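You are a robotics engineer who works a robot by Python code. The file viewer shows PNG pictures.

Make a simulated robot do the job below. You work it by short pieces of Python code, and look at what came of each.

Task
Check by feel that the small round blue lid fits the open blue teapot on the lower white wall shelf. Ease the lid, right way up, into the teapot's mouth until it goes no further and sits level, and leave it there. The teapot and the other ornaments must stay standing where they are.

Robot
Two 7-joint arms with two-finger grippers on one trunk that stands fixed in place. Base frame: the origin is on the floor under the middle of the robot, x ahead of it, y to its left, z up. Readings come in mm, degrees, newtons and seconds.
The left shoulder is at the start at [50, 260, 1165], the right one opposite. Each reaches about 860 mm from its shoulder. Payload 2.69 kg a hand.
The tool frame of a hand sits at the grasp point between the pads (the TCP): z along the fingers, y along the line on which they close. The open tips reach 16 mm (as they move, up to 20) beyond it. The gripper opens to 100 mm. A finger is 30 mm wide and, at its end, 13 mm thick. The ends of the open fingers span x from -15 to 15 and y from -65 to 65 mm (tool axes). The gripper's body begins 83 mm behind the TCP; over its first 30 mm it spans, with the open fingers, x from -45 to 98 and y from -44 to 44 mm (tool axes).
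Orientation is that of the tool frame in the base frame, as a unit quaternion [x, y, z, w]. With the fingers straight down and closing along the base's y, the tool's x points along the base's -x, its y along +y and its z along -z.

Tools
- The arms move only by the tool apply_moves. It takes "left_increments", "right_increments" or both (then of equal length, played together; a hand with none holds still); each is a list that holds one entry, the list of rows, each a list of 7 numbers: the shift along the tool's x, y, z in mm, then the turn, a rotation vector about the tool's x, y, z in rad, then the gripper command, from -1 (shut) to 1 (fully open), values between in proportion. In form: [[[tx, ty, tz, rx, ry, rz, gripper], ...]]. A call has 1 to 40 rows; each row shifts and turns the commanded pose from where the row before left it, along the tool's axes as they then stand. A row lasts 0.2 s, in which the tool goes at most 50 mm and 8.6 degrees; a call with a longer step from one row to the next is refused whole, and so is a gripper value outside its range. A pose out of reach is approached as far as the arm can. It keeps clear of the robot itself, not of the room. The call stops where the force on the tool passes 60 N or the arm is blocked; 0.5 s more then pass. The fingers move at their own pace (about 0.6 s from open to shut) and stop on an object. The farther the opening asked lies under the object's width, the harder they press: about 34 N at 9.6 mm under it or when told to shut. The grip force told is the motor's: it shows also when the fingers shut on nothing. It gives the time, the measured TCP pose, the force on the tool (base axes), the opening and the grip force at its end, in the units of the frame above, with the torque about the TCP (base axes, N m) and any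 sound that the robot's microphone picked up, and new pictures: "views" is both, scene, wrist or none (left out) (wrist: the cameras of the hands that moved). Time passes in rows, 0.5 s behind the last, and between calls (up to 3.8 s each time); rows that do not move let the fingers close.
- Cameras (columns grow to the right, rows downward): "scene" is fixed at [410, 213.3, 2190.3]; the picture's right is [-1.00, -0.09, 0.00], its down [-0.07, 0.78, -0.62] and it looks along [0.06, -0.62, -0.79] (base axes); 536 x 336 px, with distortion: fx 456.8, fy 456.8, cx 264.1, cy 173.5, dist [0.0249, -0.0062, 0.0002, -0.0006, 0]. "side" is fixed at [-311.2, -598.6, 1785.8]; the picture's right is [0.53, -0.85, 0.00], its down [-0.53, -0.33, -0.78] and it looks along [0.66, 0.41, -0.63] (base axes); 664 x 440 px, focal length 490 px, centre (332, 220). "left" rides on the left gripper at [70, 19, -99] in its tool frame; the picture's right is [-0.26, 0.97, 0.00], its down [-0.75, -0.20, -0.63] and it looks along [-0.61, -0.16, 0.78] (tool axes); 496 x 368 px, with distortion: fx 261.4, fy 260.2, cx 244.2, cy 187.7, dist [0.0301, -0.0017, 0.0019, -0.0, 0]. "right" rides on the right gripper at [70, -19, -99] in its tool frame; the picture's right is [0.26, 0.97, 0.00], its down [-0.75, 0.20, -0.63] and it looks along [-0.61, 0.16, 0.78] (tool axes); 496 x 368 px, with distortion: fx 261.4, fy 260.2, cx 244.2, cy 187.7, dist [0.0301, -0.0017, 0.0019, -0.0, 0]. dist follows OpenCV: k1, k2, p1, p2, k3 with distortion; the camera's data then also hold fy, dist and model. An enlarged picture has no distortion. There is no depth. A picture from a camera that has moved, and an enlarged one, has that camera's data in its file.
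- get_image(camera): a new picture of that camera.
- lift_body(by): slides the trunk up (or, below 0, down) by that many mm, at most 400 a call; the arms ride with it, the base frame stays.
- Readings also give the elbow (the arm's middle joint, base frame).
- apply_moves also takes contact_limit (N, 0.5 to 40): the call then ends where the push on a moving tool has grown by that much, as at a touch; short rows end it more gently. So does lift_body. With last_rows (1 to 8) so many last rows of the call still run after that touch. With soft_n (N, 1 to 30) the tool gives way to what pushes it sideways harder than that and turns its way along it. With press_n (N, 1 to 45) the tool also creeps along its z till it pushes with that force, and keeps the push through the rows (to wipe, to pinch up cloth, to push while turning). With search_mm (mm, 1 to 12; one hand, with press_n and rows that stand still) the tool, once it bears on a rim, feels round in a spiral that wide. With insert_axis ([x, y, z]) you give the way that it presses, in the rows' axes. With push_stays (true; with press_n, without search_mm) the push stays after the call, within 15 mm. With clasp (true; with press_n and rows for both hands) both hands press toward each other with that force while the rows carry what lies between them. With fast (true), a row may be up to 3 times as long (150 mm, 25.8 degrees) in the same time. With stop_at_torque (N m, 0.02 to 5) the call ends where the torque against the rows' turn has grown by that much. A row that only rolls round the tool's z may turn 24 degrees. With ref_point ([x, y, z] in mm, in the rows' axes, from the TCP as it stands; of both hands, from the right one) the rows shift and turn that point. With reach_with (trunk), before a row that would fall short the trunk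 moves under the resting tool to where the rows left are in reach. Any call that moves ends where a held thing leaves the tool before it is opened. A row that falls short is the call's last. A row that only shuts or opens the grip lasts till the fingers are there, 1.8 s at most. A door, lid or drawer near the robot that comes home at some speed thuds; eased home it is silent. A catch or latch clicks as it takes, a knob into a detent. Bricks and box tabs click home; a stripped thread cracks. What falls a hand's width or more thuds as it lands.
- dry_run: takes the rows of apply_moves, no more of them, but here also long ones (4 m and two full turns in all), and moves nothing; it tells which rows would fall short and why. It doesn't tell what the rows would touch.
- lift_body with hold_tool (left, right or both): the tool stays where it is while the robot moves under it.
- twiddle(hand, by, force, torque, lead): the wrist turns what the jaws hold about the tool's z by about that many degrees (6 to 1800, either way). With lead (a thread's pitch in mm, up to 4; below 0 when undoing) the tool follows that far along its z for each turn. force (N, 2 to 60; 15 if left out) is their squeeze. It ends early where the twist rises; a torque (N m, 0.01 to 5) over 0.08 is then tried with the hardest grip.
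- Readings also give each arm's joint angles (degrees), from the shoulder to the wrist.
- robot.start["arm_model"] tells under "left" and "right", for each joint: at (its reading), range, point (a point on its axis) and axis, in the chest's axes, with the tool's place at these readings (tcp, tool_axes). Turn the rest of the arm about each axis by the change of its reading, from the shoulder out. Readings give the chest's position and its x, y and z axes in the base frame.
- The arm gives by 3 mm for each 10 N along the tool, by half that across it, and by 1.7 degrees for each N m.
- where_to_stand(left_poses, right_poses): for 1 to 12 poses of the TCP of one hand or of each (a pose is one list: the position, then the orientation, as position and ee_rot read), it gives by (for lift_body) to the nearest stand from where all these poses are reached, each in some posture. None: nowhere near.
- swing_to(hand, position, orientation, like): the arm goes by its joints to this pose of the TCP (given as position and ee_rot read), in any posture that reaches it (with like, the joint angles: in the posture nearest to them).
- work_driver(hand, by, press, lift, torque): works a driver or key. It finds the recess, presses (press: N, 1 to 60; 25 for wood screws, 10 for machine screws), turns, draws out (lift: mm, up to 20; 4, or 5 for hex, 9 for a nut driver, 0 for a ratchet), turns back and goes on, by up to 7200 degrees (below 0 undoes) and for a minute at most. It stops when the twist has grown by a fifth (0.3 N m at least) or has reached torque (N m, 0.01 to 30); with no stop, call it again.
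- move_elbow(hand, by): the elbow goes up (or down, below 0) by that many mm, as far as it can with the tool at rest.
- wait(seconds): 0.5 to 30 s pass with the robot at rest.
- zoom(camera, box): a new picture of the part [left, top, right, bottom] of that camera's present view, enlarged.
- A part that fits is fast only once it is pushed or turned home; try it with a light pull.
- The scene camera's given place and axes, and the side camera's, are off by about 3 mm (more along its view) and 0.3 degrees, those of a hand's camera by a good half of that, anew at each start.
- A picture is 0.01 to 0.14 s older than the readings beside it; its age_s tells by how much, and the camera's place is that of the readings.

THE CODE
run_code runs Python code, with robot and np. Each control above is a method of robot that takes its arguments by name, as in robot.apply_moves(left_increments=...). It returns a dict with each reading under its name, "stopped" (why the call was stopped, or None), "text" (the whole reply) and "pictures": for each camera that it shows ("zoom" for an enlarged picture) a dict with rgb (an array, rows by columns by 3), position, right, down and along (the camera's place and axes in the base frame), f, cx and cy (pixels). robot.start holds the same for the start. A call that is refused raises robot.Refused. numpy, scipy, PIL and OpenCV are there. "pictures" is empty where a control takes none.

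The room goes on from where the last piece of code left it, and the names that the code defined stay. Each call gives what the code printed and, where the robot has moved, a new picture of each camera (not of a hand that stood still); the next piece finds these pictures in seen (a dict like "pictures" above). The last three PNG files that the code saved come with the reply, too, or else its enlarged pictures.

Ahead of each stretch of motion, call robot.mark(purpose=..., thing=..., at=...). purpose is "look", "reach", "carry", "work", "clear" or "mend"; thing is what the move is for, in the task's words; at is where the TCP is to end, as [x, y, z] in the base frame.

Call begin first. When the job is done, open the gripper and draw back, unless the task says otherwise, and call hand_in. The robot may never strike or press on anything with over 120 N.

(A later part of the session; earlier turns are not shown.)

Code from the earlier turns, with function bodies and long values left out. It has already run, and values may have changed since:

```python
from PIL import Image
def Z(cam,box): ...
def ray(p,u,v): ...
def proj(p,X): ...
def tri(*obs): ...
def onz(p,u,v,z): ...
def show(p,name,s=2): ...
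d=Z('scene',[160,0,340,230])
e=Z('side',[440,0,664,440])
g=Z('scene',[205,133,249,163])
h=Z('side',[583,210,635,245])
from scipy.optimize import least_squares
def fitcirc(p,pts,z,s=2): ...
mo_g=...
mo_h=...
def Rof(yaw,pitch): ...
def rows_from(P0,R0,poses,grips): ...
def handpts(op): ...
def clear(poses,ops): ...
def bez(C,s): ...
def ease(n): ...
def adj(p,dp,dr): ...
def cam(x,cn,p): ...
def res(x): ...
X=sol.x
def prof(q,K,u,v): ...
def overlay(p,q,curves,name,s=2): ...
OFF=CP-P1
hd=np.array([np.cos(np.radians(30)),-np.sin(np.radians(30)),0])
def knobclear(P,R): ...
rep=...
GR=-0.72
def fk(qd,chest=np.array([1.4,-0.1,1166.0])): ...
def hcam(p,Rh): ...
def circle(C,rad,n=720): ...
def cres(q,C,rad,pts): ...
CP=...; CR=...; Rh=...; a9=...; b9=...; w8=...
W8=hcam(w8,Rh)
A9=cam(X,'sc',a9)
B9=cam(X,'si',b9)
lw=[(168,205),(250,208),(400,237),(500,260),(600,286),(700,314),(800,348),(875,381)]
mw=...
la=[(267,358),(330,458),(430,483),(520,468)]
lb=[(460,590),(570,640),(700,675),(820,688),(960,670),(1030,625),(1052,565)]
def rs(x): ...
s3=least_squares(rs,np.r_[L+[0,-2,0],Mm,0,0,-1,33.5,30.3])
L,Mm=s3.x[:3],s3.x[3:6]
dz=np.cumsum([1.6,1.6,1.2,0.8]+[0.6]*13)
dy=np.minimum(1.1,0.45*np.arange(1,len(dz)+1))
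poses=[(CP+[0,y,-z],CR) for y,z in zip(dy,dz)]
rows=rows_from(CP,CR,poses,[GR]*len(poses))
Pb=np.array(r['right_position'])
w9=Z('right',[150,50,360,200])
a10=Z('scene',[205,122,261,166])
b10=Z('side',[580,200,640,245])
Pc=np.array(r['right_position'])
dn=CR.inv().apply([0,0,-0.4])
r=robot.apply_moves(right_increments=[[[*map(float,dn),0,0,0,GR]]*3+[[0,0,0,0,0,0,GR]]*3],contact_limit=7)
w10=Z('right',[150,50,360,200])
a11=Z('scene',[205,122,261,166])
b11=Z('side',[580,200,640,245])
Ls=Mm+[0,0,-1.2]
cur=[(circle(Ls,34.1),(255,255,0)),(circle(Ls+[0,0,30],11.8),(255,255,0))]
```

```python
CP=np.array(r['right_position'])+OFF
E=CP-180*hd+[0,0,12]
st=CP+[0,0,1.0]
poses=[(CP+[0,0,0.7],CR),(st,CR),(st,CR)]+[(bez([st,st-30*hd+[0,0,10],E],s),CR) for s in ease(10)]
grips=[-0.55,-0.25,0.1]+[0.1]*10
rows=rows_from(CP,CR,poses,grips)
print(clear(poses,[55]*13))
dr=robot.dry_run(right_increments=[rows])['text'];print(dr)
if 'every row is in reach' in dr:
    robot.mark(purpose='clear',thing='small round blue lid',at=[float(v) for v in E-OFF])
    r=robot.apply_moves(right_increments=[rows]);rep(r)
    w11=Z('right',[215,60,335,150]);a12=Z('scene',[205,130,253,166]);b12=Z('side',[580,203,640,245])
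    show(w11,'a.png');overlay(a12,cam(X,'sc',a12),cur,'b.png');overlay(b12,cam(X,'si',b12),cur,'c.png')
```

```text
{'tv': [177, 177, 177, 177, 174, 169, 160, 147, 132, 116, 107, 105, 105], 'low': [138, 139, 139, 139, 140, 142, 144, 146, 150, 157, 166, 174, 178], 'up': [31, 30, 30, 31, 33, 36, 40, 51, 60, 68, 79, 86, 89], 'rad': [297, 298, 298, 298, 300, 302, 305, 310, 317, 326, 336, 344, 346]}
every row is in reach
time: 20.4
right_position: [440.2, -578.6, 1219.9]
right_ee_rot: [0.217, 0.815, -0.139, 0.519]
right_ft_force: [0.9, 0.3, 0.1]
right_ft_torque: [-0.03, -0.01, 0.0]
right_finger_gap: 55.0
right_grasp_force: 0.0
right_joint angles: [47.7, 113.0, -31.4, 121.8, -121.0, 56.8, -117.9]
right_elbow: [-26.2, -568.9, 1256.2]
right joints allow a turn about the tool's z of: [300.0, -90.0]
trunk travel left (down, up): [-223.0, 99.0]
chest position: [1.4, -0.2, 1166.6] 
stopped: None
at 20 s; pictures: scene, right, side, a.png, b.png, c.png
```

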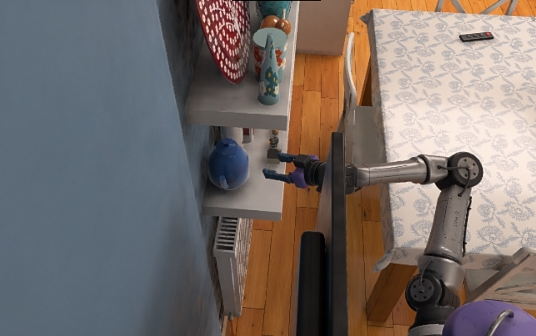

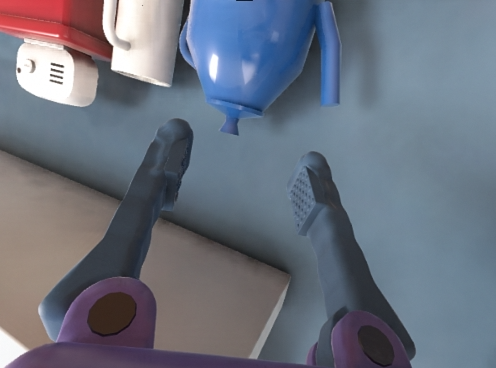

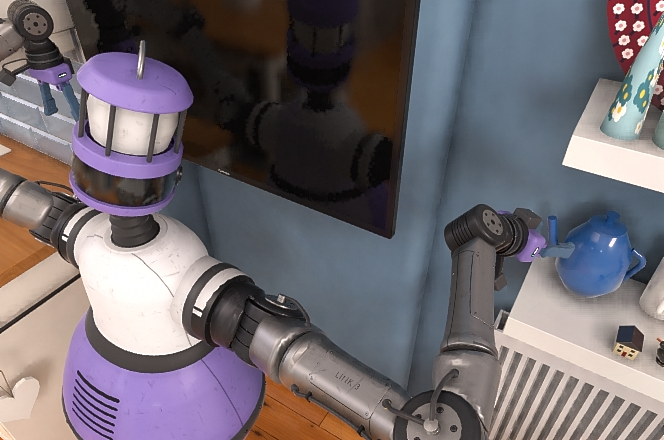

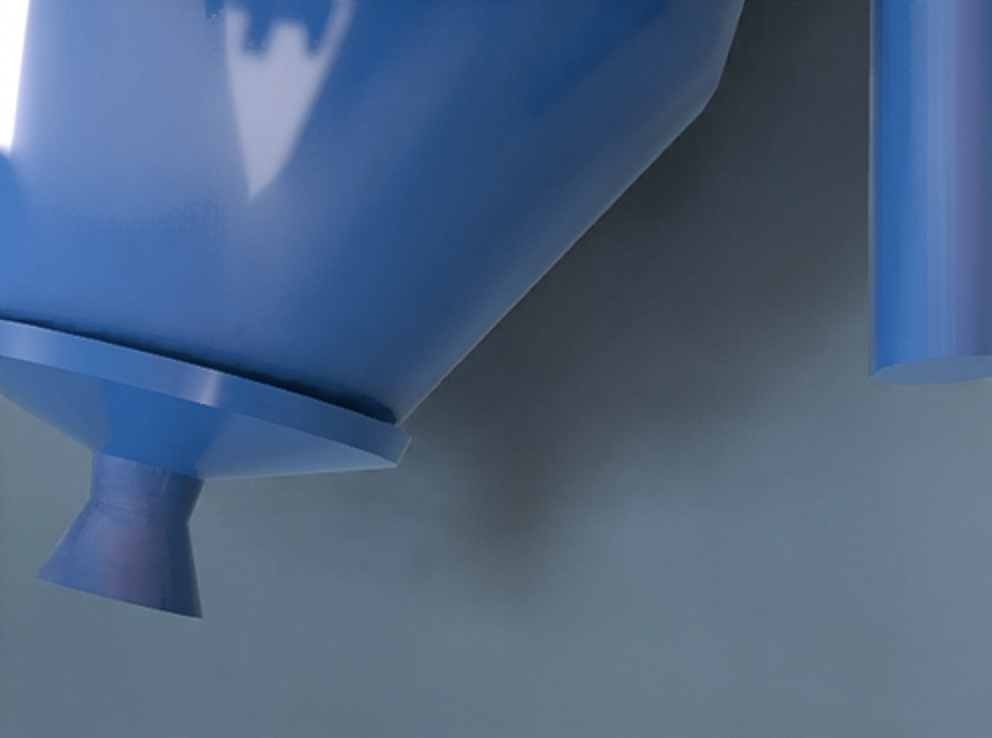

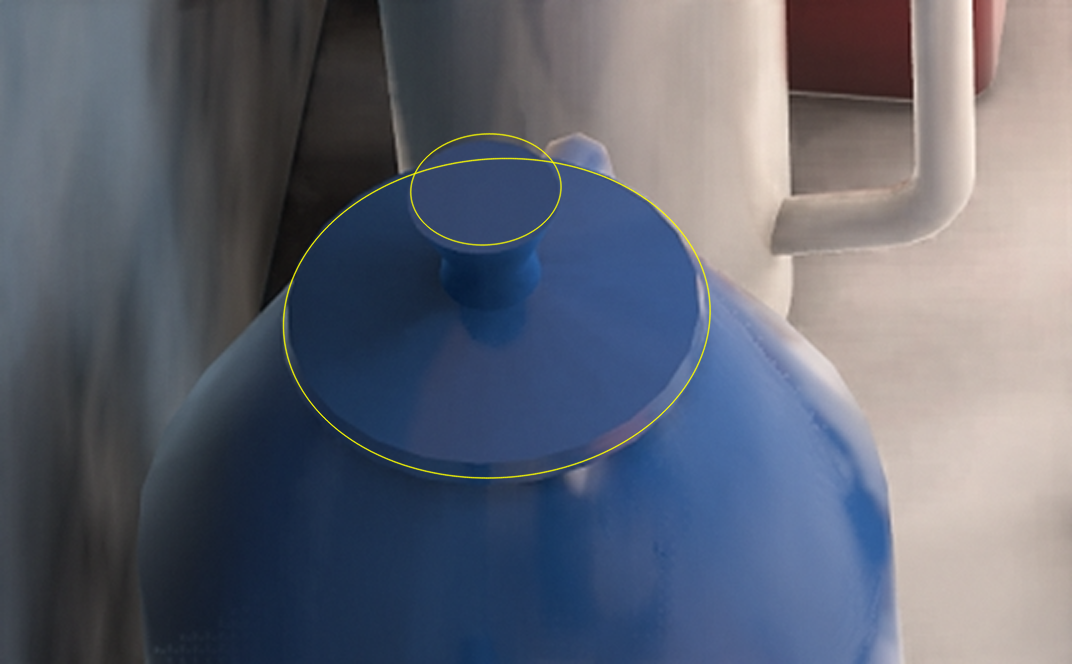

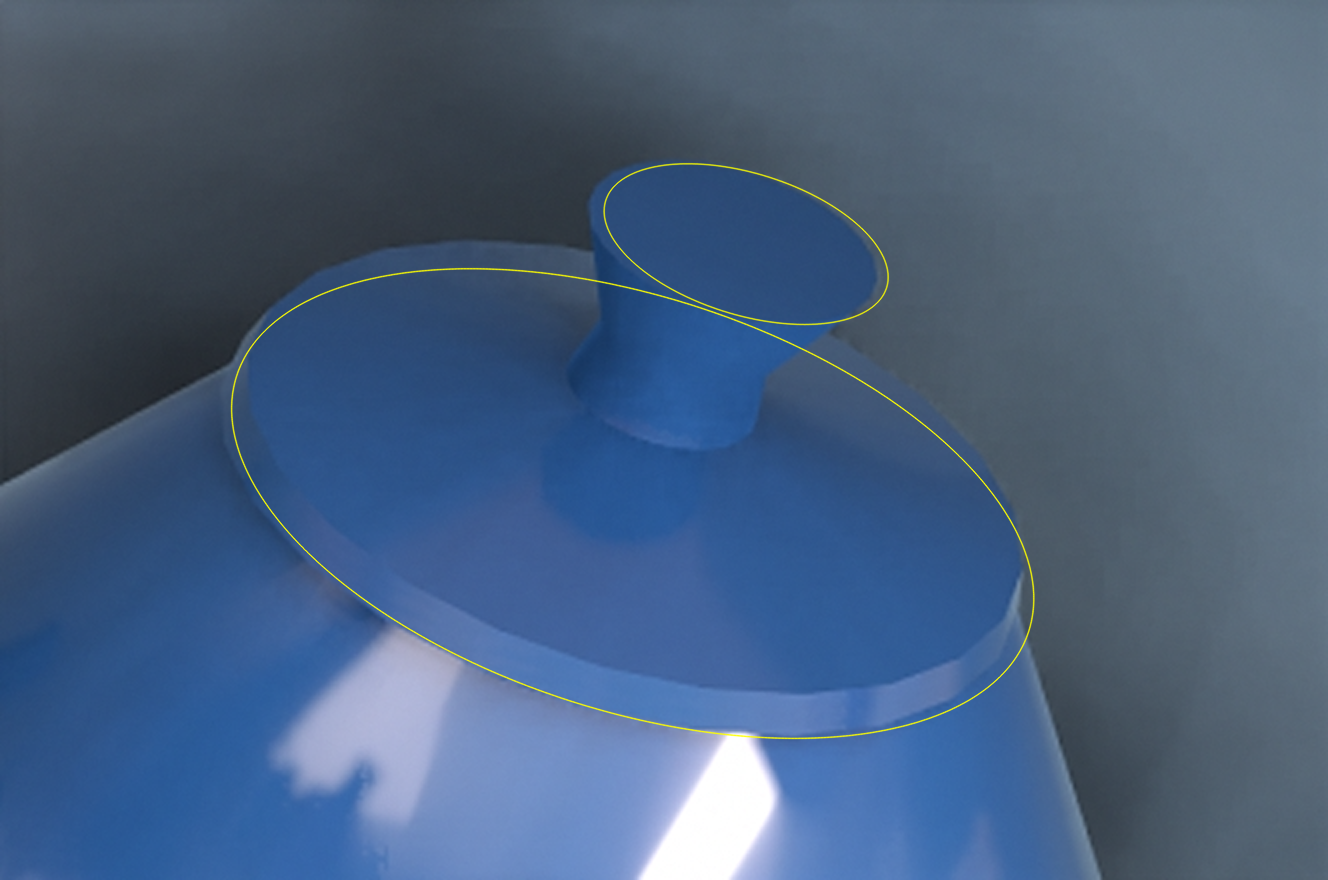

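```python
d2=Z('scene',[160,0,340,230]);e2=Z('side',[440,0,664,440]);w12=Z('right',[185,70,285,145])
Image.fromarray(np.hstack([d['rgb'][:,150:380],d2['rgb'][:,150:380]])).resize((920,664),Image.BICUBIC).save('a.png')
Image.fromarray(np.hstack([e['rgb'][:,480:],e2['rgb'][:,480:]])).resize((736,880),Image.BICUBIC).save('b.png')
show(w12,'c.png')
print('knob top',tri((cam(X,'sc',a12),484/2,195/2),(cam(X,'si',b12),733/2,243/2)),'mouth',Mm)
```

```text
knob top (array([ 595.9, -668.8, 1207.6]), [0.0, 0.0]) mouth [ 595.81396437 -669.67622178 1179.28177124]
at 20 s; pictures: a.png, b.png, c.png
```

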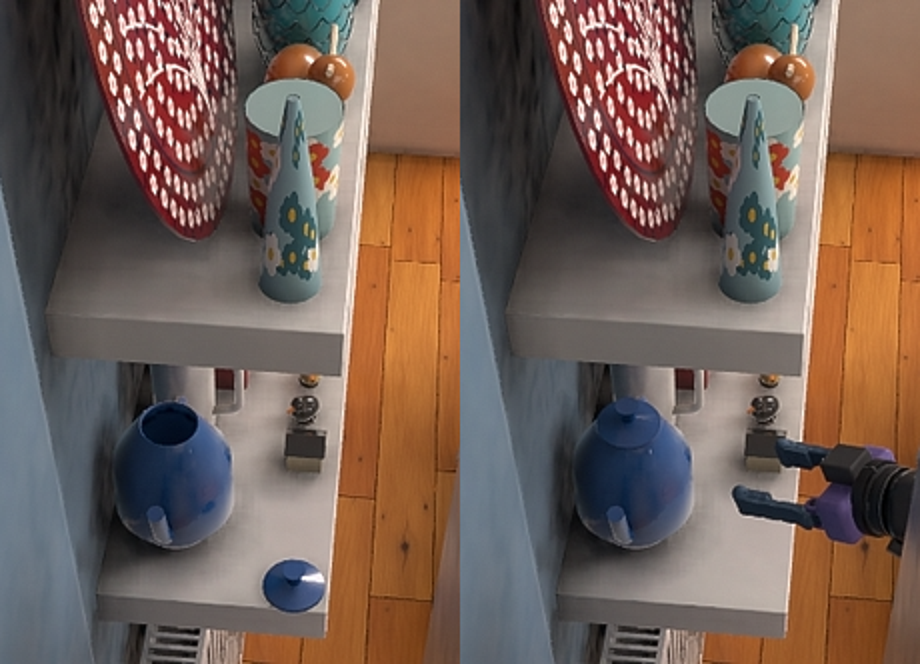

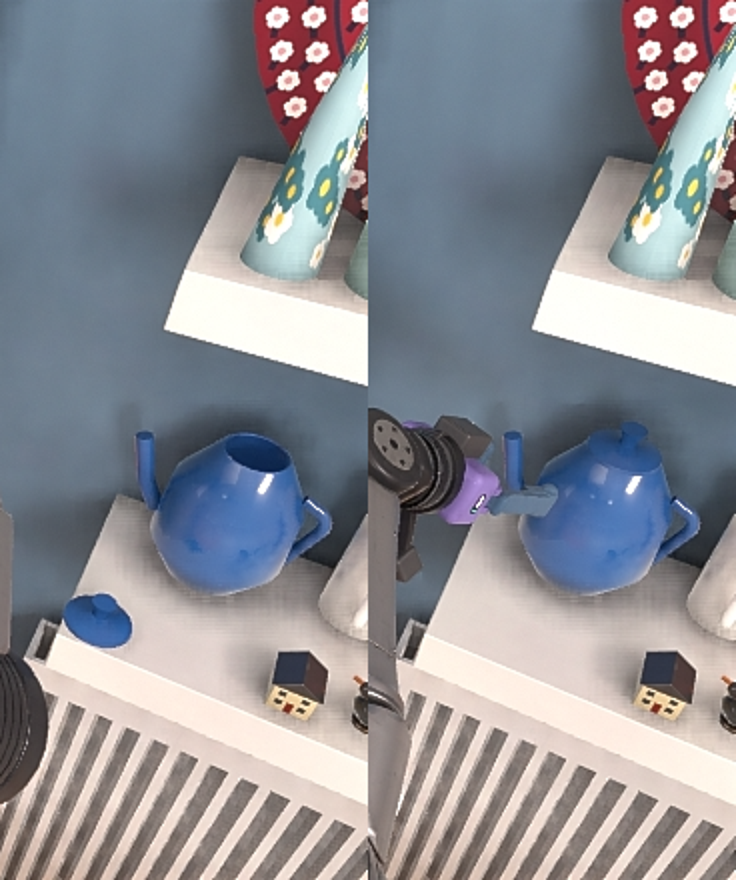

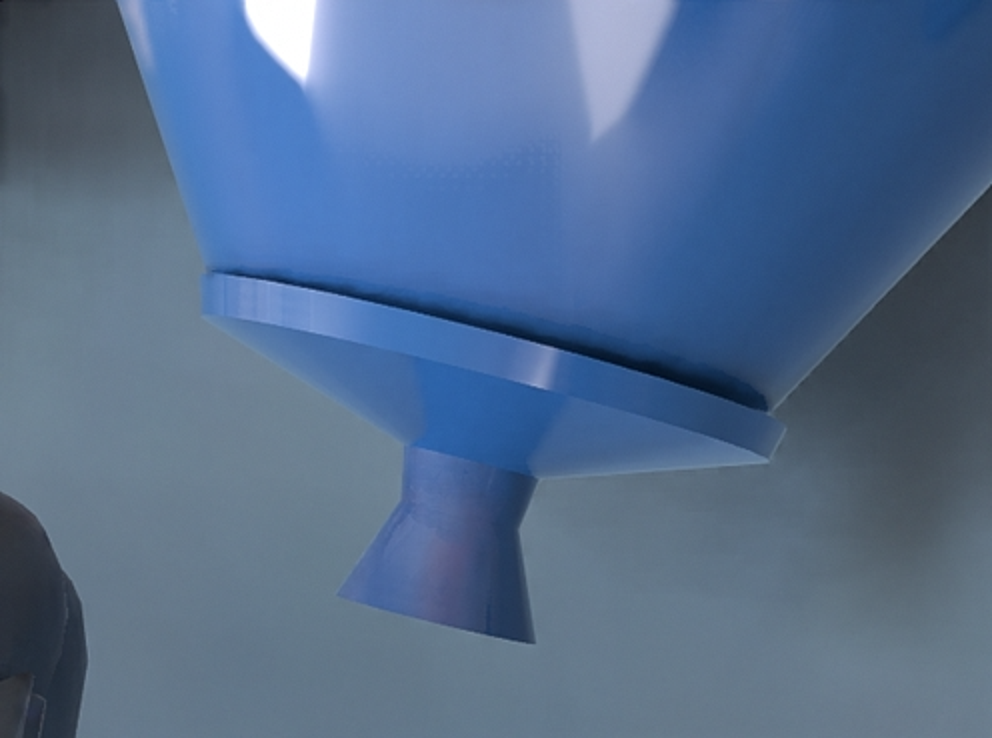

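Request:
hand_in()

```text
Handed in.
```

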